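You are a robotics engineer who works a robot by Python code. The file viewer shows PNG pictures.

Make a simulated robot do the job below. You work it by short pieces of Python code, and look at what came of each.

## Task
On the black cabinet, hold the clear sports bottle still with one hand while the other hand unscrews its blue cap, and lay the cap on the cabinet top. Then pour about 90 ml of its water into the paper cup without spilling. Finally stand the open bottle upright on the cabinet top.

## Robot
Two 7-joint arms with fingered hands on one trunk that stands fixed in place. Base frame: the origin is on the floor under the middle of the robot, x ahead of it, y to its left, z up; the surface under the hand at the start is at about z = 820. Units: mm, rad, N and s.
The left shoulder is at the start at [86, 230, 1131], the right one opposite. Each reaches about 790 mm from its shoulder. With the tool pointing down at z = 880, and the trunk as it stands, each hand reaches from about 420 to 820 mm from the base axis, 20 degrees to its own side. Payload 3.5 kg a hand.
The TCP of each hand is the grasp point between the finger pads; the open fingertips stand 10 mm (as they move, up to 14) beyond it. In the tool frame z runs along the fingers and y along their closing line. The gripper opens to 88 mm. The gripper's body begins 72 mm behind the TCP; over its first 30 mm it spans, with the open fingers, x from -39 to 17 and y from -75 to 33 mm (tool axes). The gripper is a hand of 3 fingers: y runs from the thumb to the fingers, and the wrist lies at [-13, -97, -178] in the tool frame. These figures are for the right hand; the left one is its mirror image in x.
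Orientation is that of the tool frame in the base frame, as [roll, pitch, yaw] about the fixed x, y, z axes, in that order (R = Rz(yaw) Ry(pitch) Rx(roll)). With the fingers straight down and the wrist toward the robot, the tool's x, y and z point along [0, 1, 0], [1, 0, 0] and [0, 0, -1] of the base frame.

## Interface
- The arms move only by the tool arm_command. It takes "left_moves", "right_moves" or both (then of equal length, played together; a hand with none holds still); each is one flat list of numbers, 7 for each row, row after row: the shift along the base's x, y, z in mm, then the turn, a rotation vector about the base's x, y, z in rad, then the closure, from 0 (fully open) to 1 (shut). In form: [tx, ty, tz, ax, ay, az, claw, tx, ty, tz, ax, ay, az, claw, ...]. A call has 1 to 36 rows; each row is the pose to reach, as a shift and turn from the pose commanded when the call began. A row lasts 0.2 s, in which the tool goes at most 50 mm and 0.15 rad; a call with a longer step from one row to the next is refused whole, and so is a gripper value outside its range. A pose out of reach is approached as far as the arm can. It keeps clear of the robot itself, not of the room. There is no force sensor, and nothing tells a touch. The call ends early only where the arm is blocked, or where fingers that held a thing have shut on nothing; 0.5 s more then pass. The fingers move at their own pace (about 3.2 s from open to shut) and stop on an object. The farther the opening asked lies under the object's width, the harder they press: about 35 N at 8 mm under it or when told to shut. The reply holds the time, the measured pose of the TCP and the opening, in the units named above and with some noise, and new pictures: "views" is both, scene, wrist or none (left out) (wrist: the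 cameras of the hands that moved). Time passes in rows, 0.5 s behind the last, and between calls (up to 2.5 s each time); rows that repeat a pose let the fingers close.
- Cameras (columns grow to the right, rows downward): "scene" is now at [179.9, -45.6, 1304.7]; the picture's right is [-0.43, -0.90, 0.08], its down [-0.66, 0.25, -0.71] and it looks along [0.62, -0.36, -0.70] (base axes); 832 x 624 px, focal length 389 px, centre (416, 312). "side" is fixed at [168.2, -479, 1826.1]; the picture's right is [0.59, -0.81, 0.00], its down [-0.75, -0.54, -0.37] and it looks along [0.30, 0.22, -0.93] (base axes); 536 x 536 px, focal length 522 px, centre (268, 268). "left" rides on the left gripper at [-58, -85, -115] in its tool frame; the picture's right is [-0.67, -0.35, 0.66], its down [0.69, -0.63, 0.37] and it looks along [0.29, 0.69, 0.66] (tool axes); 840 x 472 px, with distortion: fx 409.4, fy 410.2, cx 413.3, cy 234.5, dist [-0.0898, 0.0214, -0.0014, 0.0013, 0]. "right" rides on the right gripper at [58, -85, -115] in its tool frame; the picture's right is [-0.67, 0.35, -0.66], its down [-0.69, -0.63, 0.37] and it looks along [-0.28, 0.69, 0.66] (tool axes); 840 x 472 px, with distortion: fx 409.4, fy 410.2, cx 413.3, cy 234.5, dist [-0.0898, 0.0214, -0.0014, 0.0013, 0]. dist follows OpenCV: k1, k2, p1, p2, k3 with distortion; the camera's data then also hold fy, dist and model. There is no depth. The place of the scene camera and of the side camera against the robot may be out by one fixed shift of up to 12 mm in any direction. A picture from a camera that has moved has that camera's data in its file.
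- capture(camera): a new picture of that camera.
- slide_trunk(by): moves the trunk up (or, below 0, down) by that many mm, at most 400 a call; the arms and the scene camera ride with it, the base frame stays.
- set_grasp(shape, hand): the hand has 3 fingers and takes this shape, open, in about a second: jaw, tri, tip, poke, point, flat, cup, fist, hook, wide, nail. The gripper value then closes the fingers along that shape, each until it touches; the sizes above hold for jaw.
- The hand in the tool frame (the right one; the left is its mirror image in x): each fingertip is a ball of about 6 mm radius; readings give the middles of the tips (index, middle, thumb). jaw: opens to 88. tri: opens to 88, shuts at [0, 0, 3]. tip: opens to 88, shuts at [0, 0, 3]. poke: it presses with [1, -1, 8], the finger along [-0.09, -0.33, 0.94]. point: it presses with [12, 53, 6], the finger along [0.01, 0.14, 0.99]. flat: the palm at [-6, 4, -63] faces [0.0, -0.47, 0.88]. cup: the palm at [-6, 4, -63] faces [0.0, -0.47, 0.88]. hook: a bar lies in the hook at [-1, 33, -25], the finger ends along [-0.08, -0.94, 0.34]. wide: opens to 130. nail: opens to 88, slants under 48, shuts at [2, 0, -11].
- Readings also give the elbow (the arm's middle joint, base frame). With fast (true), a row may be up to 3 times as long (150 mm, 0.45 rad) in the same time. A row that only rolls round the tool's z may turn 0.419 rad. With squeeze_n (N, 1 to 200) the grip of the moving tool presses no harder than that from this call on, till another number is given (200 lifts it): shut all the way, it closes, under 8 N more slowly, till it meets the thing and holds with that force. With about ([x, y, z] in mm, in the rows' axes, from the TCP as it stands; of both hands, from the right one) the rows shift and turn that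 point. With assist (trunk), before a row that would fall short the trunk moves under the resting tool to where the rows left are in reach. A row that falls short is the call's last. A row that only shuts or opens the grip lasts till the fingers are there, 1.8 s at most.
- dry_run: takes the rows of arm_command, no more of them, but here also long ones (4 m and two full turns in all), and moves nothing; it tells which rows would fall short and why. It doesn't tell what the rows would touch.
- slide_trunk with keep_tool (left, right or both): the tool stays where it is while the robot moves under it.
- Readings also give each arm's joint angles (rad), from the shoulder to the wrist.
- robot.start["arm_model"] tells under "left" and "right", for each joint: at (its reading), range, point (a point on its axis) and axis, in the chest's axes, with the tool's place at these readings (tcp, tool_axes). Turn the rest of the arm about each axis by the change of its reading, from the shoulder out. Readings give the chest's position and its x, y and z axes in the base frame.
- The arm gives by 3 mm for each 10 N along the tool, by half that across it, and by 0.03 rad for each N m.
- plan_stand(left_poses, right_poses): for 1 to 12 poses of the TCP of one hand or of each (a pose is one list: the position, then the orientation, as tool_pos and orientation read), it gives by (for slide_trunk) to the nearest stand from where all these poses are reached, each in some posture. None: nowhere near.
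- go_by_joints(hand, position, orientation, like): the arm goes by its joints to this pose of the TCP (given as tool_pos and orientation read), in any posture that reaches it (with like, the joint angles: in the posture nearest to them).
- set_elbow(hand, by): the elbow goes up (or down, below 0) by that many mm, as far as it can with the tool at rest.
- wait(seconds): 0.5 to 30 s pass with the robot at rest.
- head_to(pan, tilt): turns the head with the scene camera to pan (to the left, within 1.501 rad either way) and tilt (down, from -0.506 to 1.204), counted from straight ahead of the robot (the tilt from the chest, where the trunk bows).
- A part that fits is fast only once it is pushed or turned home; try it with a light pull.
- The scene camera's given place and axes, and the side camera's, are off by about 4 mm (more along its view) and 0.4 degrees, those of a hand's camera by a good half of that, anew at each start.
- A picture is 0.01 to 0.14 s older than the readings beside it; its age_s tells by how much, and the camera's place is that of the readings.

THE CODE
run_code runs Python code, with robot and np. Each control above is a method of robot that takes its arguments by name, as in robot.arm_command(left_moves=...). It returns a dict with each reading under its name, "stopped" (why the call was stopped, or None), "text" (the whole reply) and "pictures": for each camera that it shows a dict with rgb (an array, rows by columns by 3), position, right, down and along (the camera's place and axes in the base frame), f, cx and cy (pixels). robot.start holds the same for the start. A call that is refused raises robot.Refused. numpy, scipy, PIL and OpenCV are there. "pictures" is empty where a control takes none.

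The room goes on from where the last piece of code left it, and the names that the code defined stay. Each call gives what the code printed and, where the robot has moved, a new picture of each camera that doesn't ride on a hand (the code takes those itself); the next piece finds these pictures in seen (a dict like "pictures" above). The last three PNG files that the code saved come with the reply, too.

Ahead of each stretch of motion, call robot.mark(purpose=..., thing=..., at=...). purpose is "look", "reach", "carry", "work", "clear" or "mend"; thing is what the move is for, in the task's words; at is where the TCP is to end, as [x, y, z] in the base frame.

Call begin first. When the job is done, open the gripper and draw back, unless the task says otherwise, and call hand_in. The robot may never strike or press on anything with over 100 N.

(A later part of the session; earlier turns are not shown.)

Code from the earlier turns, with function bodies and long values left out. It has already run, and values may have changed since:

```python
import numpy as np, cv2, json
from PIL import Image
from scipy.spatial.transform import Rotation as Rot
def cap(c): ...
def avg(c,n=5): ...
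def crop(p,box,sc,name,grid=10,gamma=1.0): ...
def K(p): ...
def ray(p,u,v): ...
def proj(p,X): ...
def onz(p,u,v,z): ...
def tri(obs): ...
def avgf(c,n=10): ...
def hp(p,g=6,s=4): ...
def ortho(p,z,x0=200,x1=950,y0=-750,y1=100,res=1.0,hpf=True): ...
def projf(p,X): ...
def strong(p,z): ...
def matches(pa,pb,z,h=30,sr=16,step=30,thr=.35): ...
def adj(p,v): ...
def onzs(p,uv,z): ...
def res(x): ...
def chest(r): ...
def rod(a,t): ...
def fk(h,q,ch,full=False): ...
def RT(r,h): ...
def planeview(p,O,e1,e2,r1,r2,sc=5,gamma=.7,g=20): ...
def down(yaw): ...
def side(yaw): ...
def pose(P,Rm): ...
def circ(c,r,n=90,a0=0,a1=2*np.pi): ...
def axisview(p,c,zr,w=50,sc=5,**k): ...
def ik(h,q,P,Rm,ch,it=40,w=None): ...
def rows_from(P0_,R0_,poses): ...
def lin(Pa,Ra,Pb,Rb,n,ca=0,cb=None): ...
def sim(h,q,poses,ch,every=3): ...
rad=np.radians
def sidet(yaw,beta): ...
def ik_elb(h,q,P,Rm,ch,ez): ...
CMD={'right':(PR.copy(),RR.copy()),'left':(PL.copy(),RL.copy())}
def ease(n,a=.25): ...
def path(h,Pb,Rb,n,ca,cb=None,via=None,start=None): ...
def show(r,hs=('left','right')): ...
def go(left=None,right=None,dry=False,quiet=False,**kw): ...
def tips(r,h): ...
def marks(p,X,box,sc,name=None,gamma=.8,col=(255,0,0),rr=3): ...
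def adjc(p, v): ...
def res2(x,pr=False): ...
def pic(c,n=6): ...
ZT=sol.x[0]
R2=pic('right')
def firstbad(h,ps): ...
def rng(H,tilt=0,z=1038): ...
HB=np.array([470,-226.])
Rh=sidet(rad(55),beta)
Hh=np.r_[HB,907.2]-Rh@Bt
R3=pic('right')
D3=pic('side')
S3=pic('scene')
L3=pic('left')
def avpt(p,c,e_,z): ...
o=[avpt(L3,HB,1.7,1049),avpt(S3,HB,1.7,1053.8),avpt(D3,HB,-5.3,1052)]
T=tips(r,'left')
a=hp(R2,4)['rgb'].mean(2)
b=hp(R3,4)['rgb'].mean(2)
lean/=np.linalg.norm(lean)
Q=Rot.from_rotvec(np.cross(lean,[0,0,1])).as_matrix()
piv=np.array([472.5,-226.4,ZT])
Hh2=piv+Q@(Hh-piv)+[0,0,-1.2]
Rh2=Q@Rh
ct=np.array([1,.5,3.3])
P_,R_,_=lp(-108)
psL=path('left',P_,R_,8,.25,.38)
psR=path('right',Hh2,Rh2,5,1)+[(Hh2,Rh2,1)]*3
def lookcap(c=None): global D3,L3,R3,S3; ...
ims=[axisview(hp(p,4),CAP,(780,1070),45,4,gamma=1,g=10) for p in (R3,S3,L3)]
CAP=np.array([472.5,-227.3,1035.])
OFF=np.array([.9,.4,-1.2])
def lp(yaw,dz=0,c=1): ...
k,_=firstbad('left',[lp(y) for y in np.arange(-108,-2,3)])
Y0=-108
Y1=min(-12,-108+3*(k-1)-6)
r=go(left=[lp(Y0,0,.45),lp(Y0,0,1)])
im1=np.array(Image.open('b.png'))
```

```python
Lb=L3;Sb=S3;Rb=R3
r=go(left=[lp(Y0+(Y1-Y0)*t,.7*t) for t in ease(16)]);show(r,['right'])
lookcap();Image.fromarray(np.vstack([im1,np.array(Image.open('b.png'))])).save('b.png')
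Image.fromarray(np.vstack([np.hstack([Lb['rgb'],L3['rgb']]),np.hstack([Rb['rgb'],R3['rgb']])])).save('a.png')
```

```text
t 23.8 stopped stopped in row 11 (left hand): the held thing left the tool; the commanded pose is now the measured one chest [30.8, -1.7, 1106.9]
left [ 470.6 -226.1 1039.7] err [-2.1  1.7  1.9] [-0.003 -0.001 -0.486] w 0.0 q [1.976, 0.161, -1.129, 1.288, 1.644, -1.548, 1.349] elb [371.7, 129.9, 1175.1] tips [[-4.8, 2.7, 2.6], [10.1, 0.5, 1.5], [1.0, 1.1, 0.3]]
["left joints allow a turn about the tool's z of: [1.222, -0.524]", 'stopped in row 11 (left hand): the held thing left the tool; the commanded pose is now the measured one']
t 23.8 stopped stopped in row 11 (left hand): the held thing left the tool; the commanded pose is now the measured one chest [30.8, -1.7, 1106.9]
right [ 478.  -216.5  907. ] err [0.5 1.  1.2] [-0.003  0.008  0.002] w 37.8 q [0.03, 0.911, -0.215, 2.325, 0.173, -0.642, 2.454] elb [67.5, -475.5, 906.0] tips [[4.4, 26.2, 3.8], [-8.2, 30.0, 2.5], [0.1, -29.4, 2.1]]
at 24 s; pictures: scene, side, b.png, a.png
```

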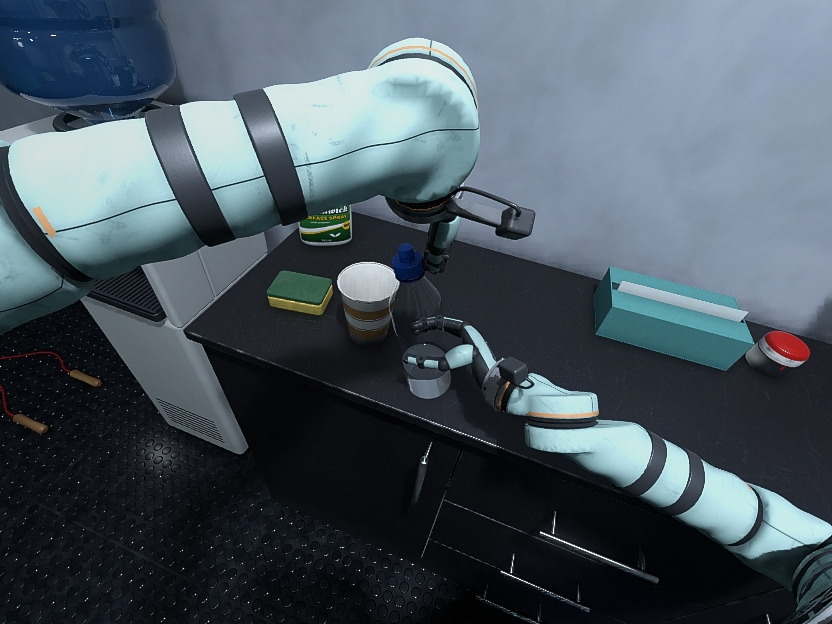

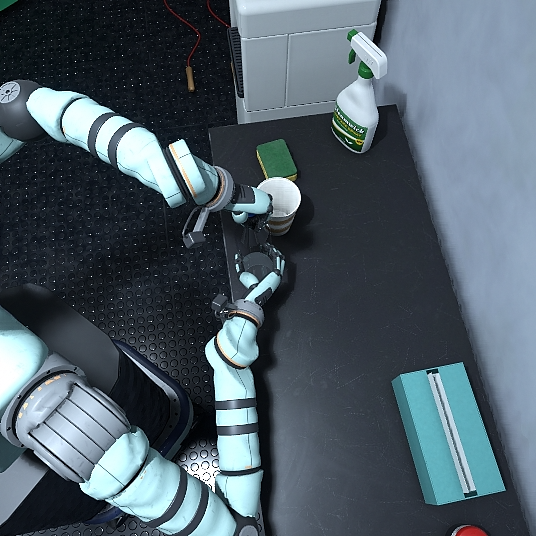

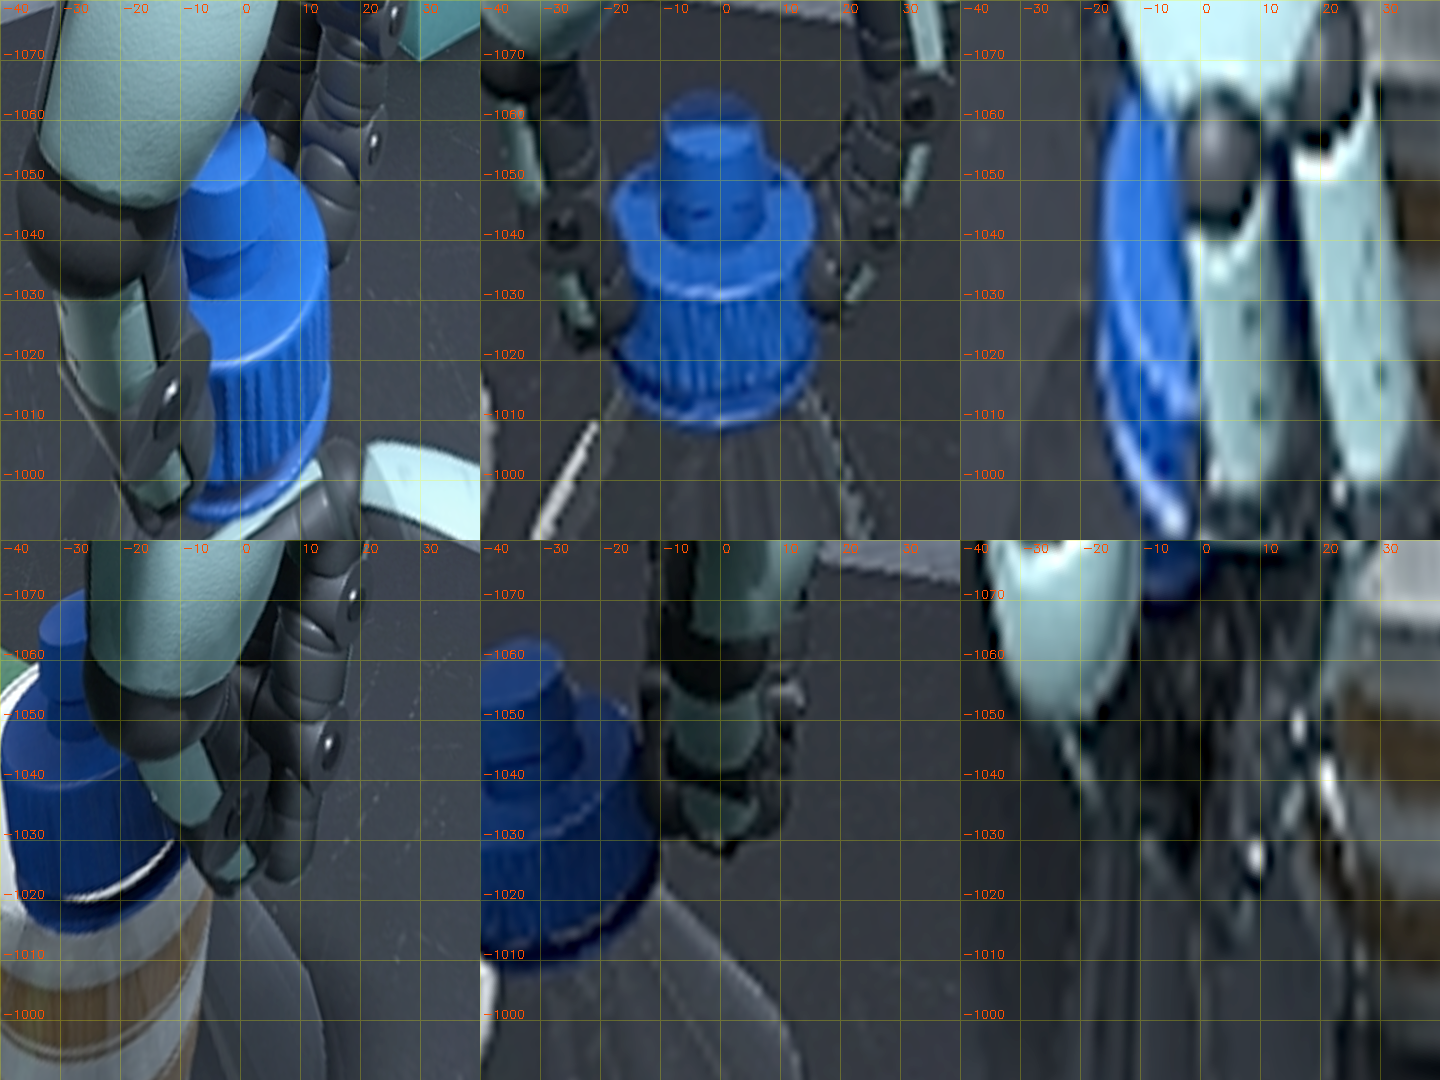

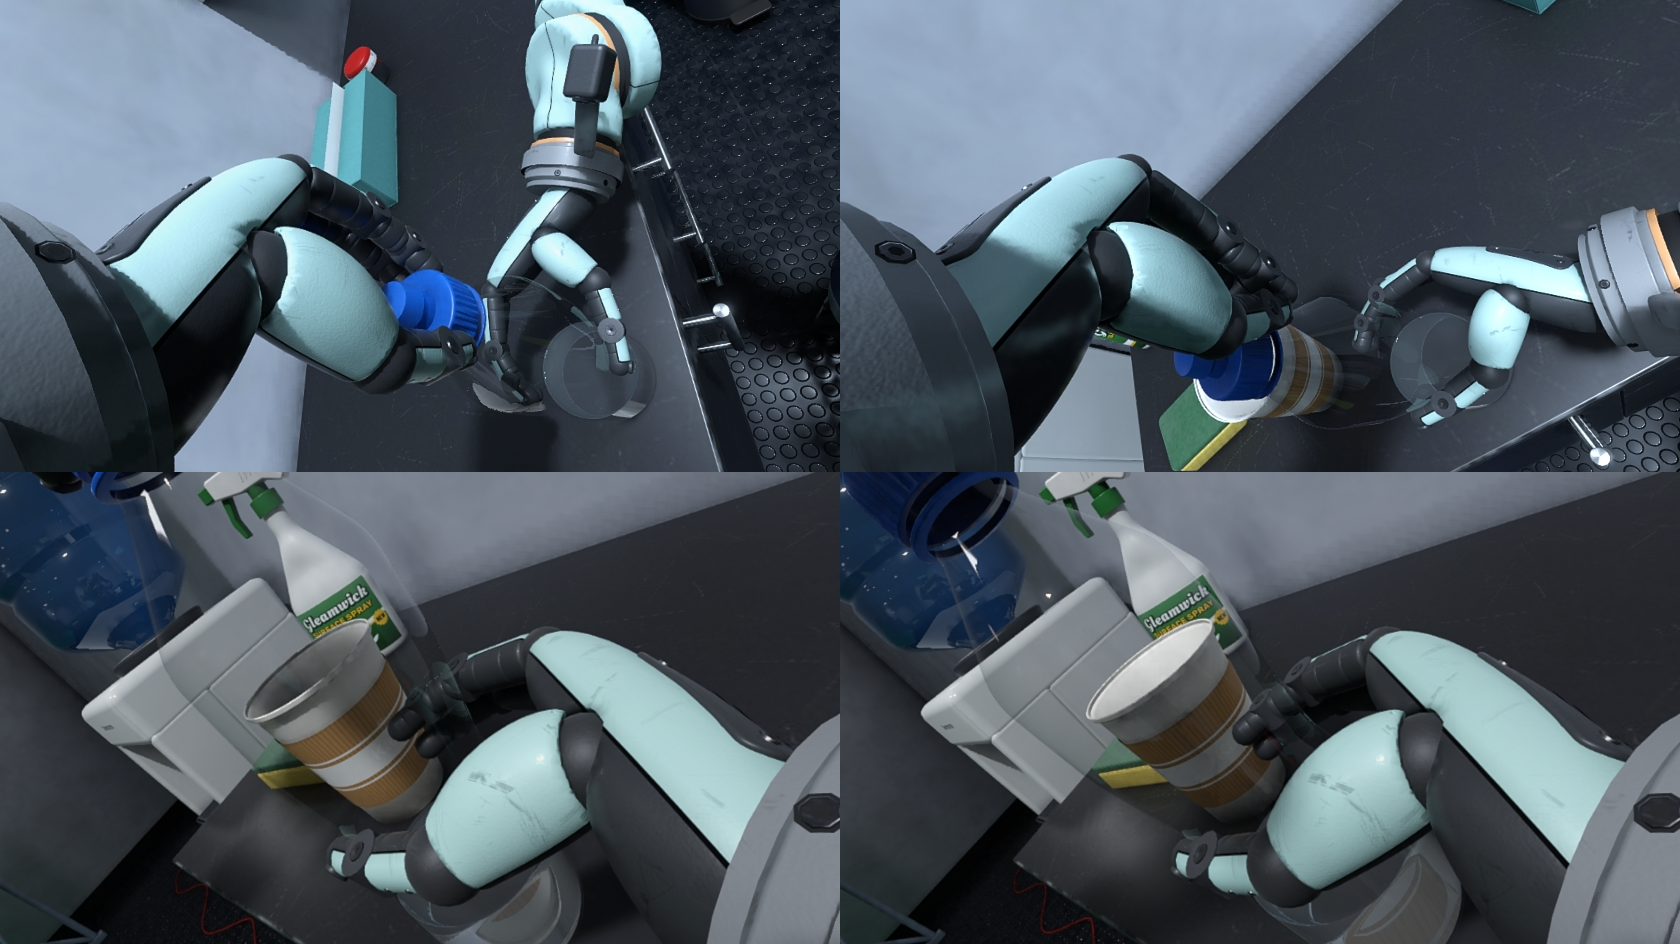

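```python
CMD['left']=RT(r,'left');print(r['text'])
PROF=np.array([(0,27),(2,30.3),(6,32.3),(12,32.8),(50,32.8),(58,32.3),(70,30.7),(86,29.3),(102,30.7),(114,32.3),(122,32.8),(152,32.8),(161,32.0),(168,29.5),(194,15.6),(199,14.2),(221,14.2)])
def basis(a):
    a=a/np.linalg.norm(a);u=np.cross(a,[1,0,0.]) if abs(a[0])<.9 else np.cross(a,[0,1.,0]);u/=np.linalg.norm(u);return a,u,np.cross(a,u)
def ring(b,a,h,rr,n=60):
    a,u,v=basis(a);t=np.linspace(0,2*np.pi,n);return b+a*h+rr*(np.outer(np.cos(t),u)+np.outer(np.sin(t),v))
def sil(p,b,a):
    a=a/np.linalg.norm(a);out=[[],[]]
    for h in np.arange(3,221,3.):
        rr=np.interp(h,*PROF.T);dr=(np.interp(h+1,*PROF.T)-np.interp(h-1,*PROF.T))/2
        c=p['position']-(b+a*h);ca=c@a;cr=c-ca*a;d=np.linalg.norm(cr);u=cr/d;v=np.cross(a,u);co=(rr+dr*ca)/d
        if abs(co)<1:
            for k,sg in enumerate((1,-1)): out[k].append(b+a*h+rr*(co*u+sg*np.sqrt(1-co*co)*v))
    return np.vstack(out)
def overlay(p,b,a,box,sc,capon=True,h=True):
    X=[sil(p,b,a),ring(b,a,2,30.3),ring(b,a,202,17.5,40)]
    X+=[ring(b,a,237.2,8,20),ring(b,a,221.5,17,40)] if capon else [ring(b,a,221,14.2,40)]
    q=dict(p)
    if h: q['rgb']=np.clip(.5*p['f32']+.7*hp(p,3)['rgb'],0,255).astype(np.uint8)
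    return marks(q,np.vstack(X),box,sc,gamma=1,rr=1)
top=tri([avpt(S3,CAP,-33.5,1058),avpt(L3,CAP,-26,1067)]);print(top)
Pr,Rr=RT(r,'right');w=Pr+Rr@np.array([-2,0.5,-9.5]);a=(top[0]-w);a/=np.linalg.norm(a);b=top[0]-a*237.2;print(w,a,b,Rr.T@a)
Image.fromarray(overlay(S3,b,a,(370,230,480,410),6)).save('a.png')
Image.fromarray(overlay(R3,b,a,(0,0,660,472),2)).save('b.png')
Image.fromarray(overlay(L3,b,a,(320,270,700,450),4)).save('c.png')
```

```text
clock: 23.8
left_tool_pos: [470.6, -226.1, 1039.7]
left_orientation: [3.14, 0.002, 0.875]
left_width: 0.0
left_shape: jaw
left_fingertips: [[-4.8, 2.7, 2.6], [10.1, 0.5, 1.5], [1.0, 1.1, 0.3]]
left_joint angles: [1.976, 0.161, -1.129, 1.288, 1.644, -1.548, 1.349]
left_elbow: [371.7, 129.9, 1175.1]
right_tool_pos: [478.0, -216.5, 907.0]
right_orientation: [-2.969, -1.341, 0.793]
right_width: 37.8
right_shape: jaw
right_fingertips: [[4.4, 26.2, 3.8], [-8.2, 30.0, 2.5], [0.1, -29.4, 2.1]]
right_joint angles: [0.03, 0.911, -0.215, 2.325, 0.173, -0.642, 2.454]
right_elbow: [67.5, -475.5, 906.0]
left joints allow a turn about the tool's z of: [1.222, -0.524]
trunk travel left (down, up): [-186.0, 268.0]
chest position: [30.8, -1.7, 1106.9]
chest axes: [[0.9814, 0.0003, -0.192], [0.0, 1.0, 0.0016], [0.192, -0.0016, 0.9814]]
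head pan, tilt: [-0.45, 0.599]
stopped in row 11 (left hand): the held thing left the tool; the commanded pose is now the measured one
(array([ 491.1, -199.8, 1056. ]), [1.2, 1.2])
[ 472.858 -224.748  907.165] [0.12  0.164 0.979] [ 462.634 -238.729  823.754] [ 0.999 -0.034 -0.022]
at 24 s; pictures: a.png, b.png, c.png
```

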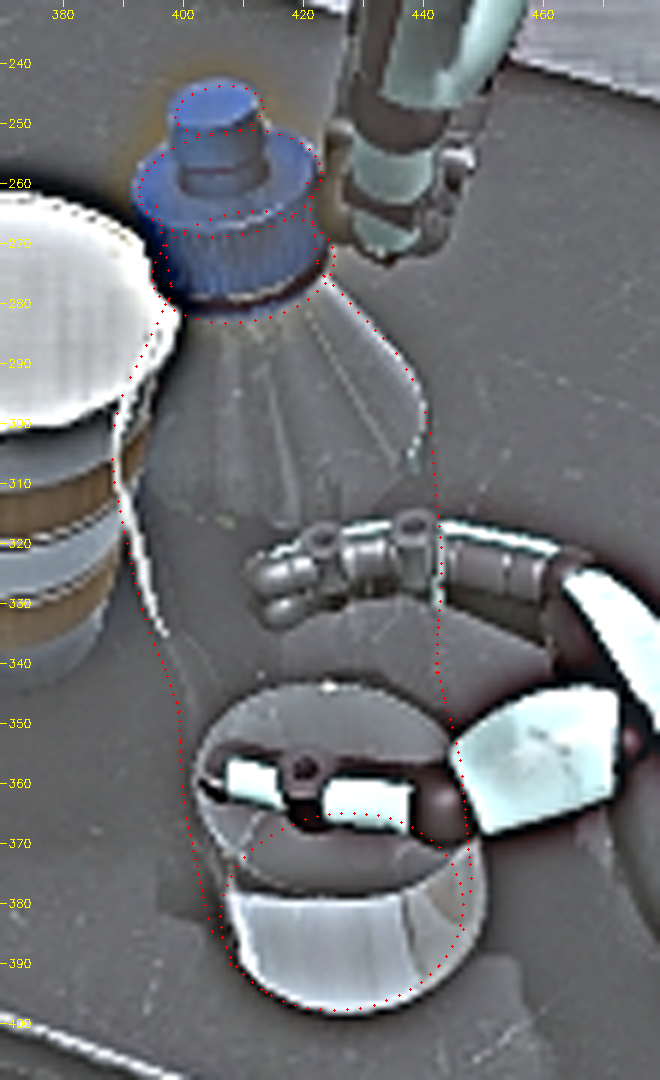

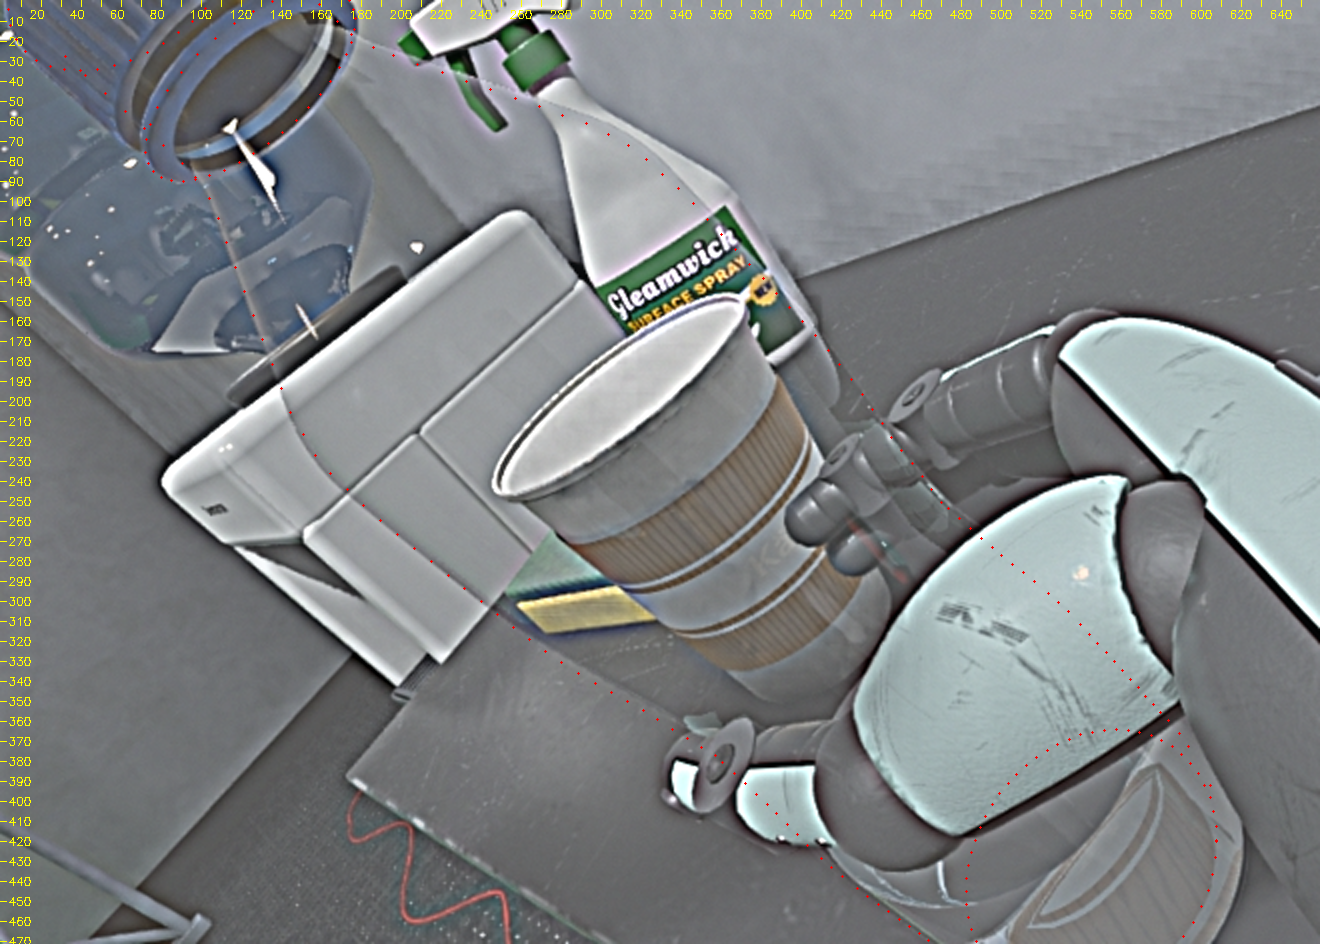

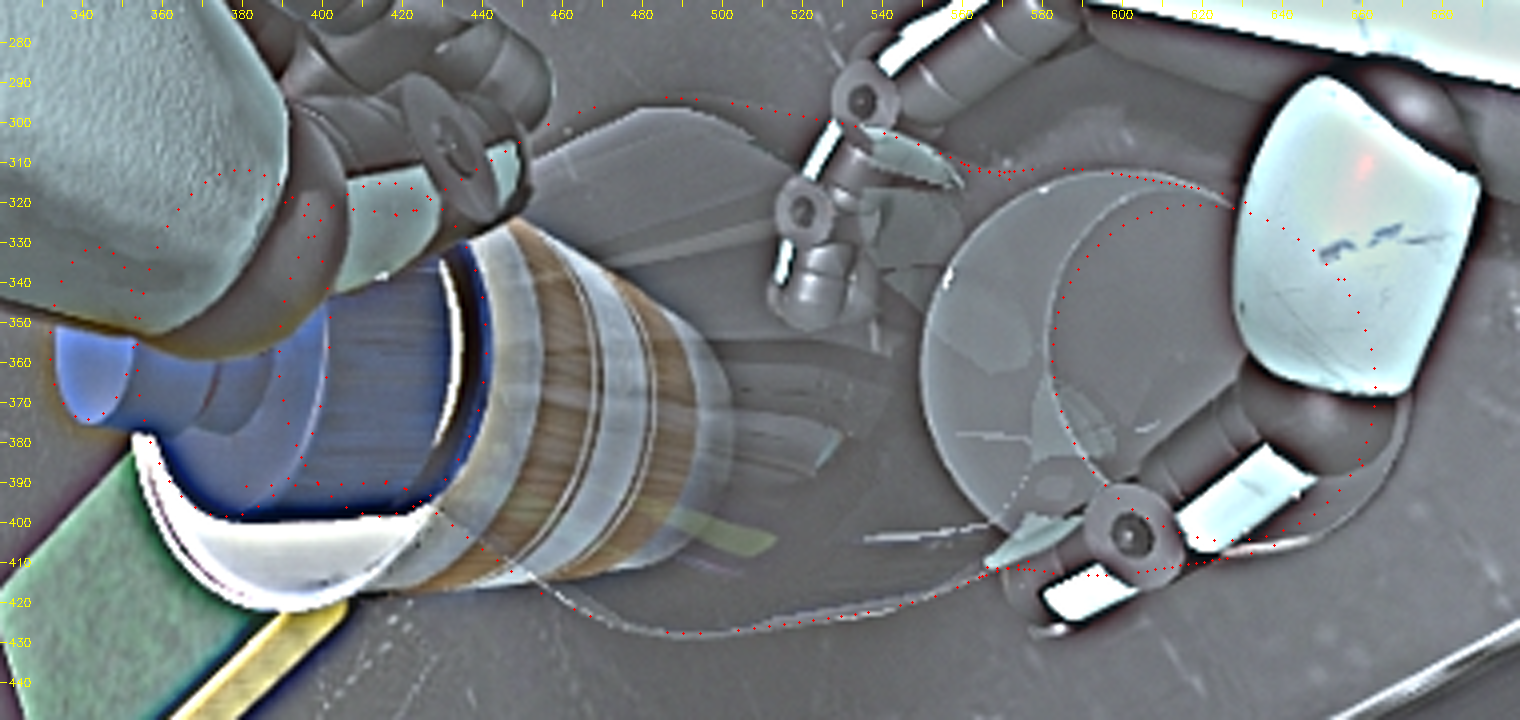

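```python
b=np.array([461.5,-240.3,824.3]);a=top[0]-b;a/=np.linalg.norm(a)
Q=Rot.align_vectors([[0,0,1.]],[a])[0].as_matrix()
HB=np.array([470.,-223.5])
Pr,Rr=CMD['right']
Pu=np.r_[HB,ZT]+Q@(Pr+[.4,.6,1.0]-b);Ru=Q@Rr;print(Pu,Ru)
robot.mark(purpose='mend',thing='clear sports bottle',at=[float(v) for v in Pu])
Pl,Rl=CMD['left']
r=go(left=[(Pl,Rl,.25)])
psR=path('right',Pu,Ru,9,1,via=[(Pr+Pu)/2+[0,0,6]])
go(right=psR,dry=True)
r=go(left=[(Pl,Rl,.25)]*9,right=psR)
CAP=np.r_[HB,1035.]
lookcap()
b=np.r_[HB,ZT];a=np.array([0,0,1.])
Image.fromarray(overlay(S3,b,a,(380,230,480,410),6)).save('a.png')
Image.fromarray(overlay(R3,b,a,(0,0,660,472),2)).save('c.png')
```

```text
[ 475.733 -214.713  907.021] [[ 0.028  0.823  0.568]
 [-0.012 -0.568  0.823]
 [ 1.    -0.029 -0.006]]
t 25.1 stopped None chest [30.8, -2.1, 1107.0]
left [ 470.7 -226.  1039.4] err [ 0.1  0.1 -0.3] [0. 0. 0.] w 68.1 q [1.974, 0.162, -1.129, 1.292, 1.642, -1.548, 1.349] elb [370.0, 132.0, 1171.5] tips [[-5.7, 39.8, 4.6], [10.4, 39.0, 2.6], [1.1, -40.7, 1.9]]
["left joints allow a turn about the tool's z of: [1.222, -0.524]"]
every row is in reach
right fingertips at the last pose, as now bent (base frame): [[501.0, -228.0, 910.0], [502.0, -229.0, 899.0], [454.0, -197.0, 908.0]]
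t 27.4 stopped None chest [30.8, -1.7, 1107.0]
left [ 470.6 -225.7 1039.5] err [ 0.   0.4 -0.2] [0. 0. 0.] w 66.7 q [1.974, 0.161, -1.129, 1.29, 1.642, -1.548, 1.349] elb [370.7, 127.6, 1174.7] tips [[-5.8, 39.1, 3.7], [10.4, 39.0, 2.6], [0.4, -39.1, 2.3]]
right [ 476.4 -212.8  908.1] err [0.7 1.9 1.1] [-0.006  0.007  0.003] w 37.8 q [-0.04, 0.705, -0.169, 2.241, -0.014, -0.354, 2.4] elb [39.5, -432.1, 869.0] tips [[3.9, 28.3, 2.3], [-8.1, 30.3, 3.1], [1.8, -29.0, 2.0]]
["left joints allow a turn about the tool's z of: [1.222, -0.524]", "right joints allow a turn about the tool's z of: [2.443, -6.283]"]
at 27 s; pictures: scene, side, b.png, a.png, c.png
```

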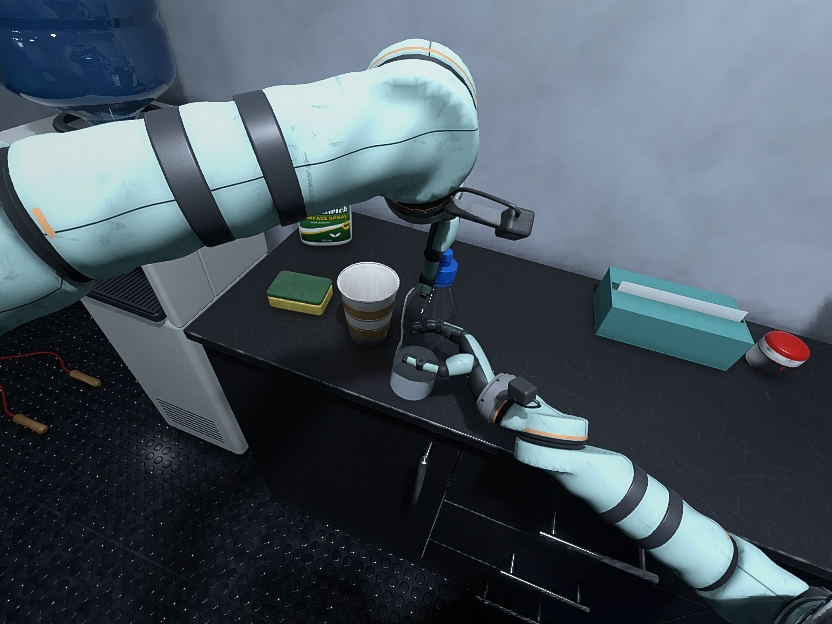

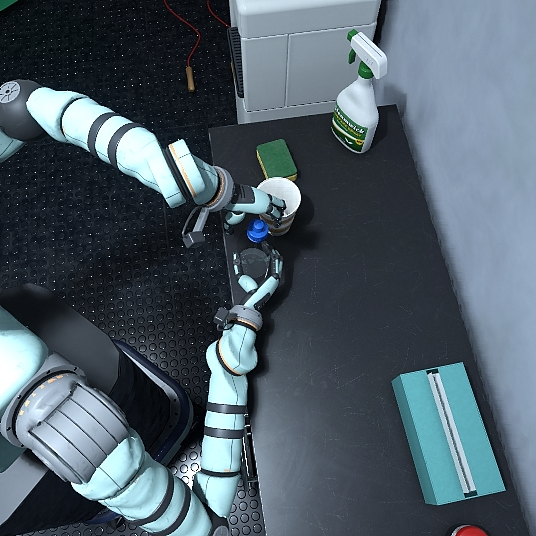

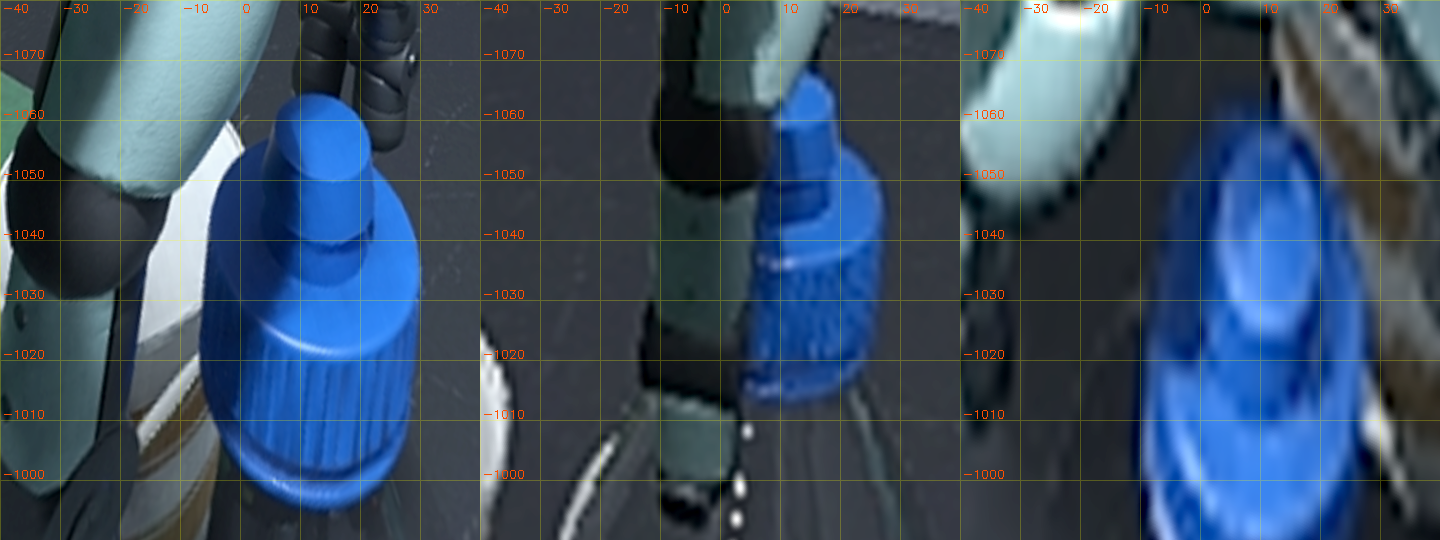

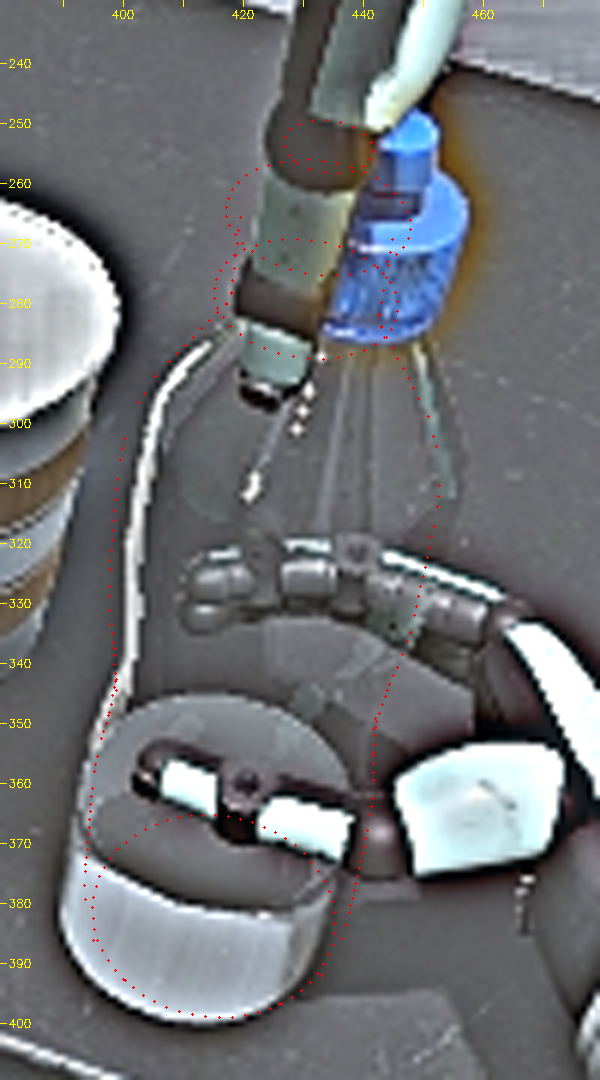

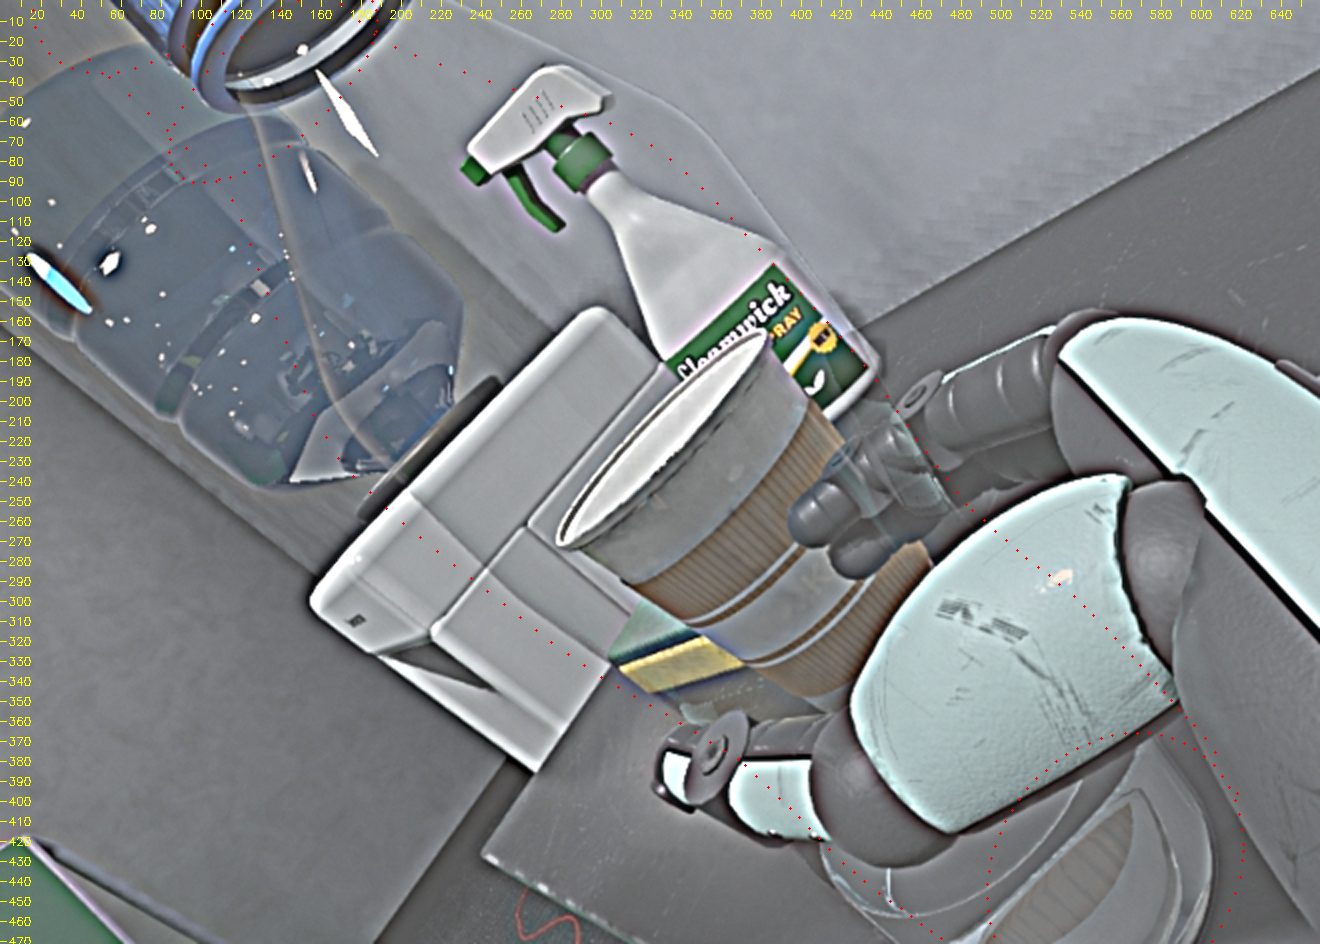

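```python
Pr,Rr=CMD['right']
r=go(right=[(Pr,Rr,0)])
lookcap()
b=np.r_[470,-219,ZT];a=np.array([0,0,1.])
Image.fromarray(overlay(S3,b,a,(380,230,480,410),6)).save('a.png')
Image.fromarray(overlay(R3,b,a,(0,0,660,472),2)).save('c.png')
```

```text
t 28.9 stopped None chest [30.9, -1.8, 1107.0]
right [ 476.4 -213.   907.8] err [0.7 1.7 0.8] [-0.004  0.005  0.002] w 85.6 q [-0.04, 0.707, -0.169, 2.241, -0.012, -0.356, 2.402] elb [39.5, -432.1, 869.0] tips [[5.3, 49.1, 2.3], [-9.0, 49.8, 4.0], [-0.7, -51.2, 0.4]]
["right joints allow a turn about the tool's z of: [2.443, -6.283]"]
at 29 s; pictures: scene, side, b.png, a.png, c.png
```

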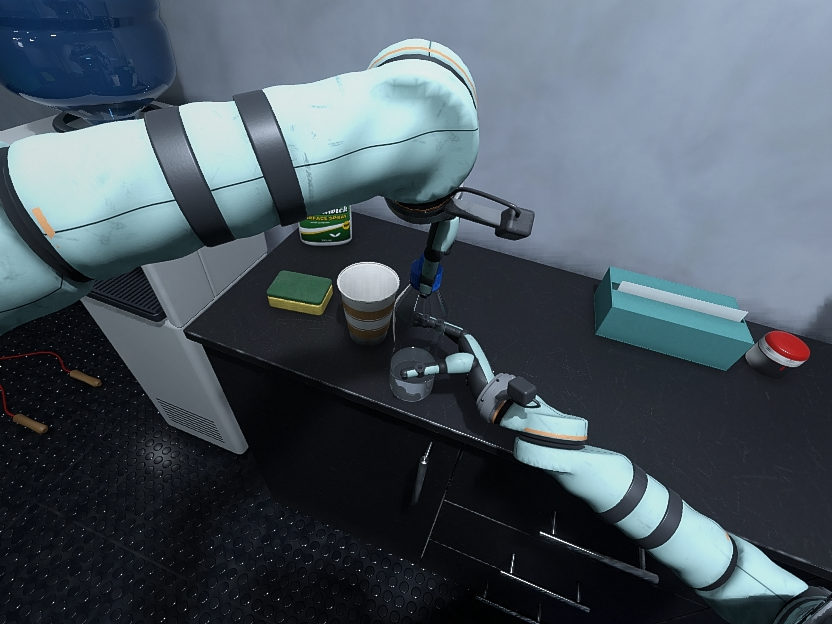

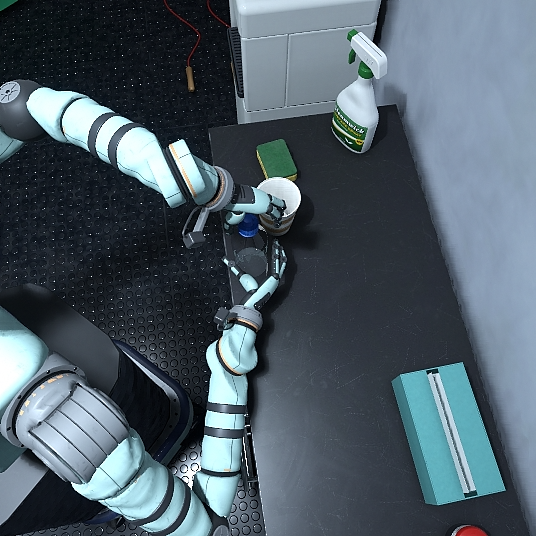

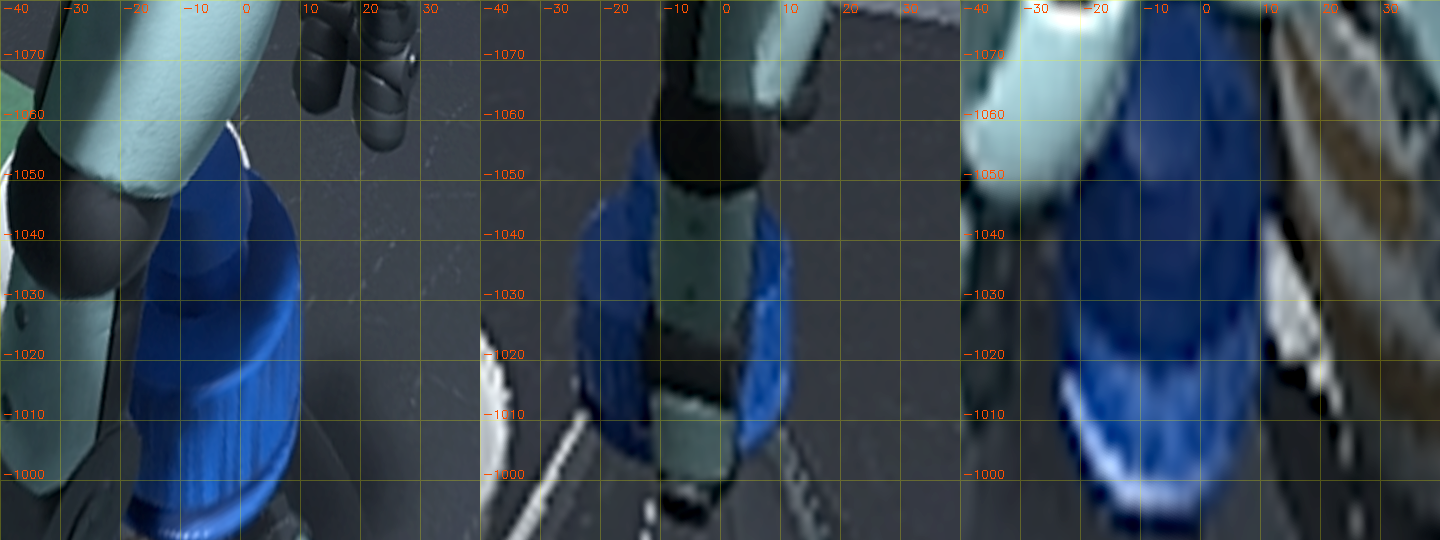

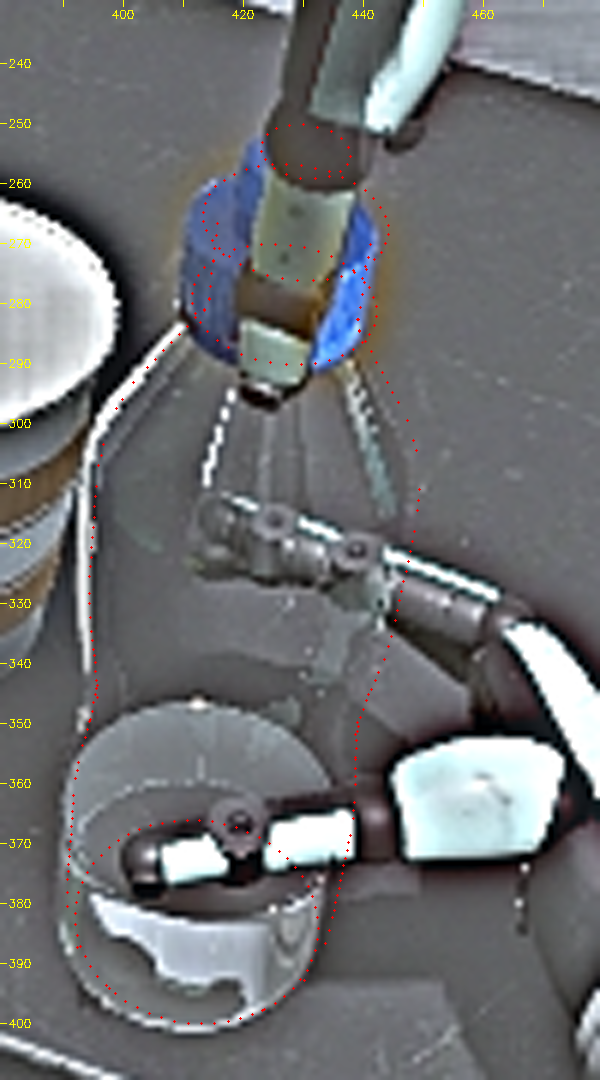

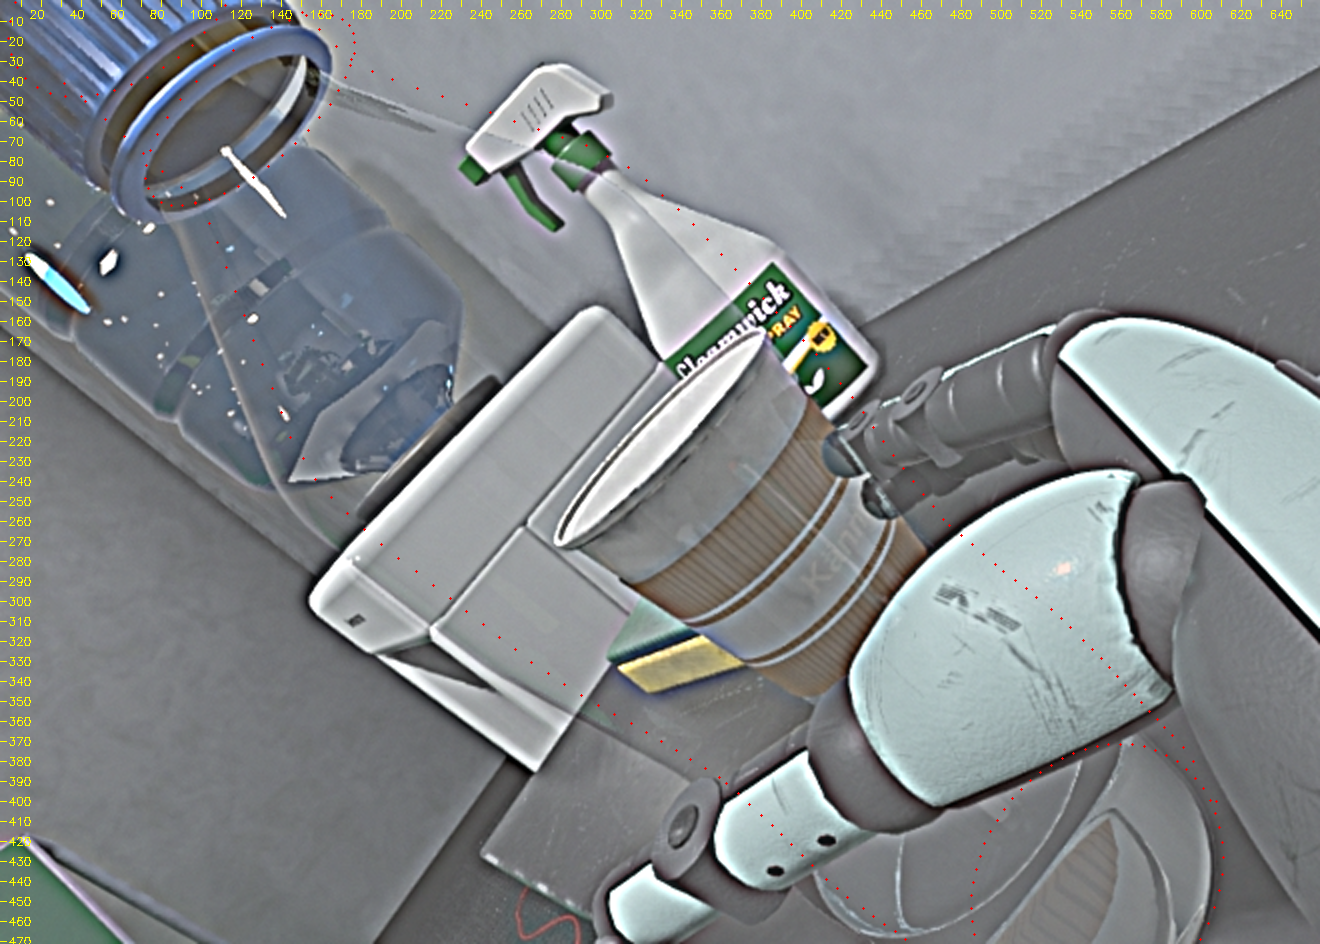

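```python
HB=np.array([469.0,-215.9]);CAP=np.r_[HB,1035.]
Rh3=sidet(rad(53),rad(6));Hh3=np.r_[HB,958]-Rh3@np.array([-2,.7,-11])-[.6,1.2,.6]
ct=np.array([0,0,3.3]);OFF=np.array([.3,.2,-.3])
Y0=-110
P_,R_,_=lp(Y0)
psL=path('left',P_,R_,12,.25,.45);psR=path('right',Hh3,Rh3,7,0)+[(Hh3,Rh3,c) for c in(0,.15,.3,1,1)]
go(left=psL,right=psR,dry=True)
robot.mark(purpose='mend',thing='clear sports bottle',at=[float(v) for v in Hh3])
r=go(left=psL,right=psR)
def lookcap(c=None,name='b.png'):
    global R3,D3,S3,L3
    c=CAP if c is None else c
    R3=pic('right',4);D3=pic('side',2);S3=pic('scene',4);L3=pic('left',4)
    im=np.hstack([axisview(p,c,(1000,1070),40,7,gamma=.7,g=10) for p in (L3,S3,R3)])
    Image.fromarray(im).save(name);return im
im0=lookcap()
Image.fromarray(overlay(R3,np.r_[HB,ZT],a,(0,0,660,472),2)).save('c.png')
```

```text
every row is in reach
left fingertips at the last pose, as now bent (base frame): [[452.0, -251.0, 1034.0], [467.0, -256.0, 1035.0], [484.0, -178.0, 1036.0]]
right fingertips at the last pose, as now bent (base frame): [[516.0, -235.0, 963.0], [517.0, -235.0, 949.0], [435.0, -176.0, 958.0]]
t 31.8 stopped None chest [31.3, -1.8, 1106.8]
left [ 469.1 -214.8 1039.6] err [-0.2  0.9  1.6] [-0.002  0.006  0.004] w 48.2 q [1.847, 0.005, -0.75, 0.805, 2.194, -1.759, -0.222] elb [362.9, 103.0, 1129.0] tips [[-4.9, 29.6, 4.7], [9.6, 30.7, 3.5], [0.6, -30.9, 1.1]]
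right [ 476.1 -206.5  958.5] err [1.5 1.3 0.3] [ 0.004  0.003 -0.002] w 63.4 q [0.049, 0.822, -0.155, 2.423, 0.161, -0.723, 2.487] elb [69.3, -457.6, 890.9] tips [[4.0, 34.0, 3.2], [-8.5, 35.6, 2.9], [0.7, -32.2, 4.2]]
["left joints allow a turn about the tool's z of: [0.0, -1.745]", "right joints allow a turn about the tool's z of: [0.873, -5.411]"]
at 32 s; pictures: scene, side, b.png, c.png
```

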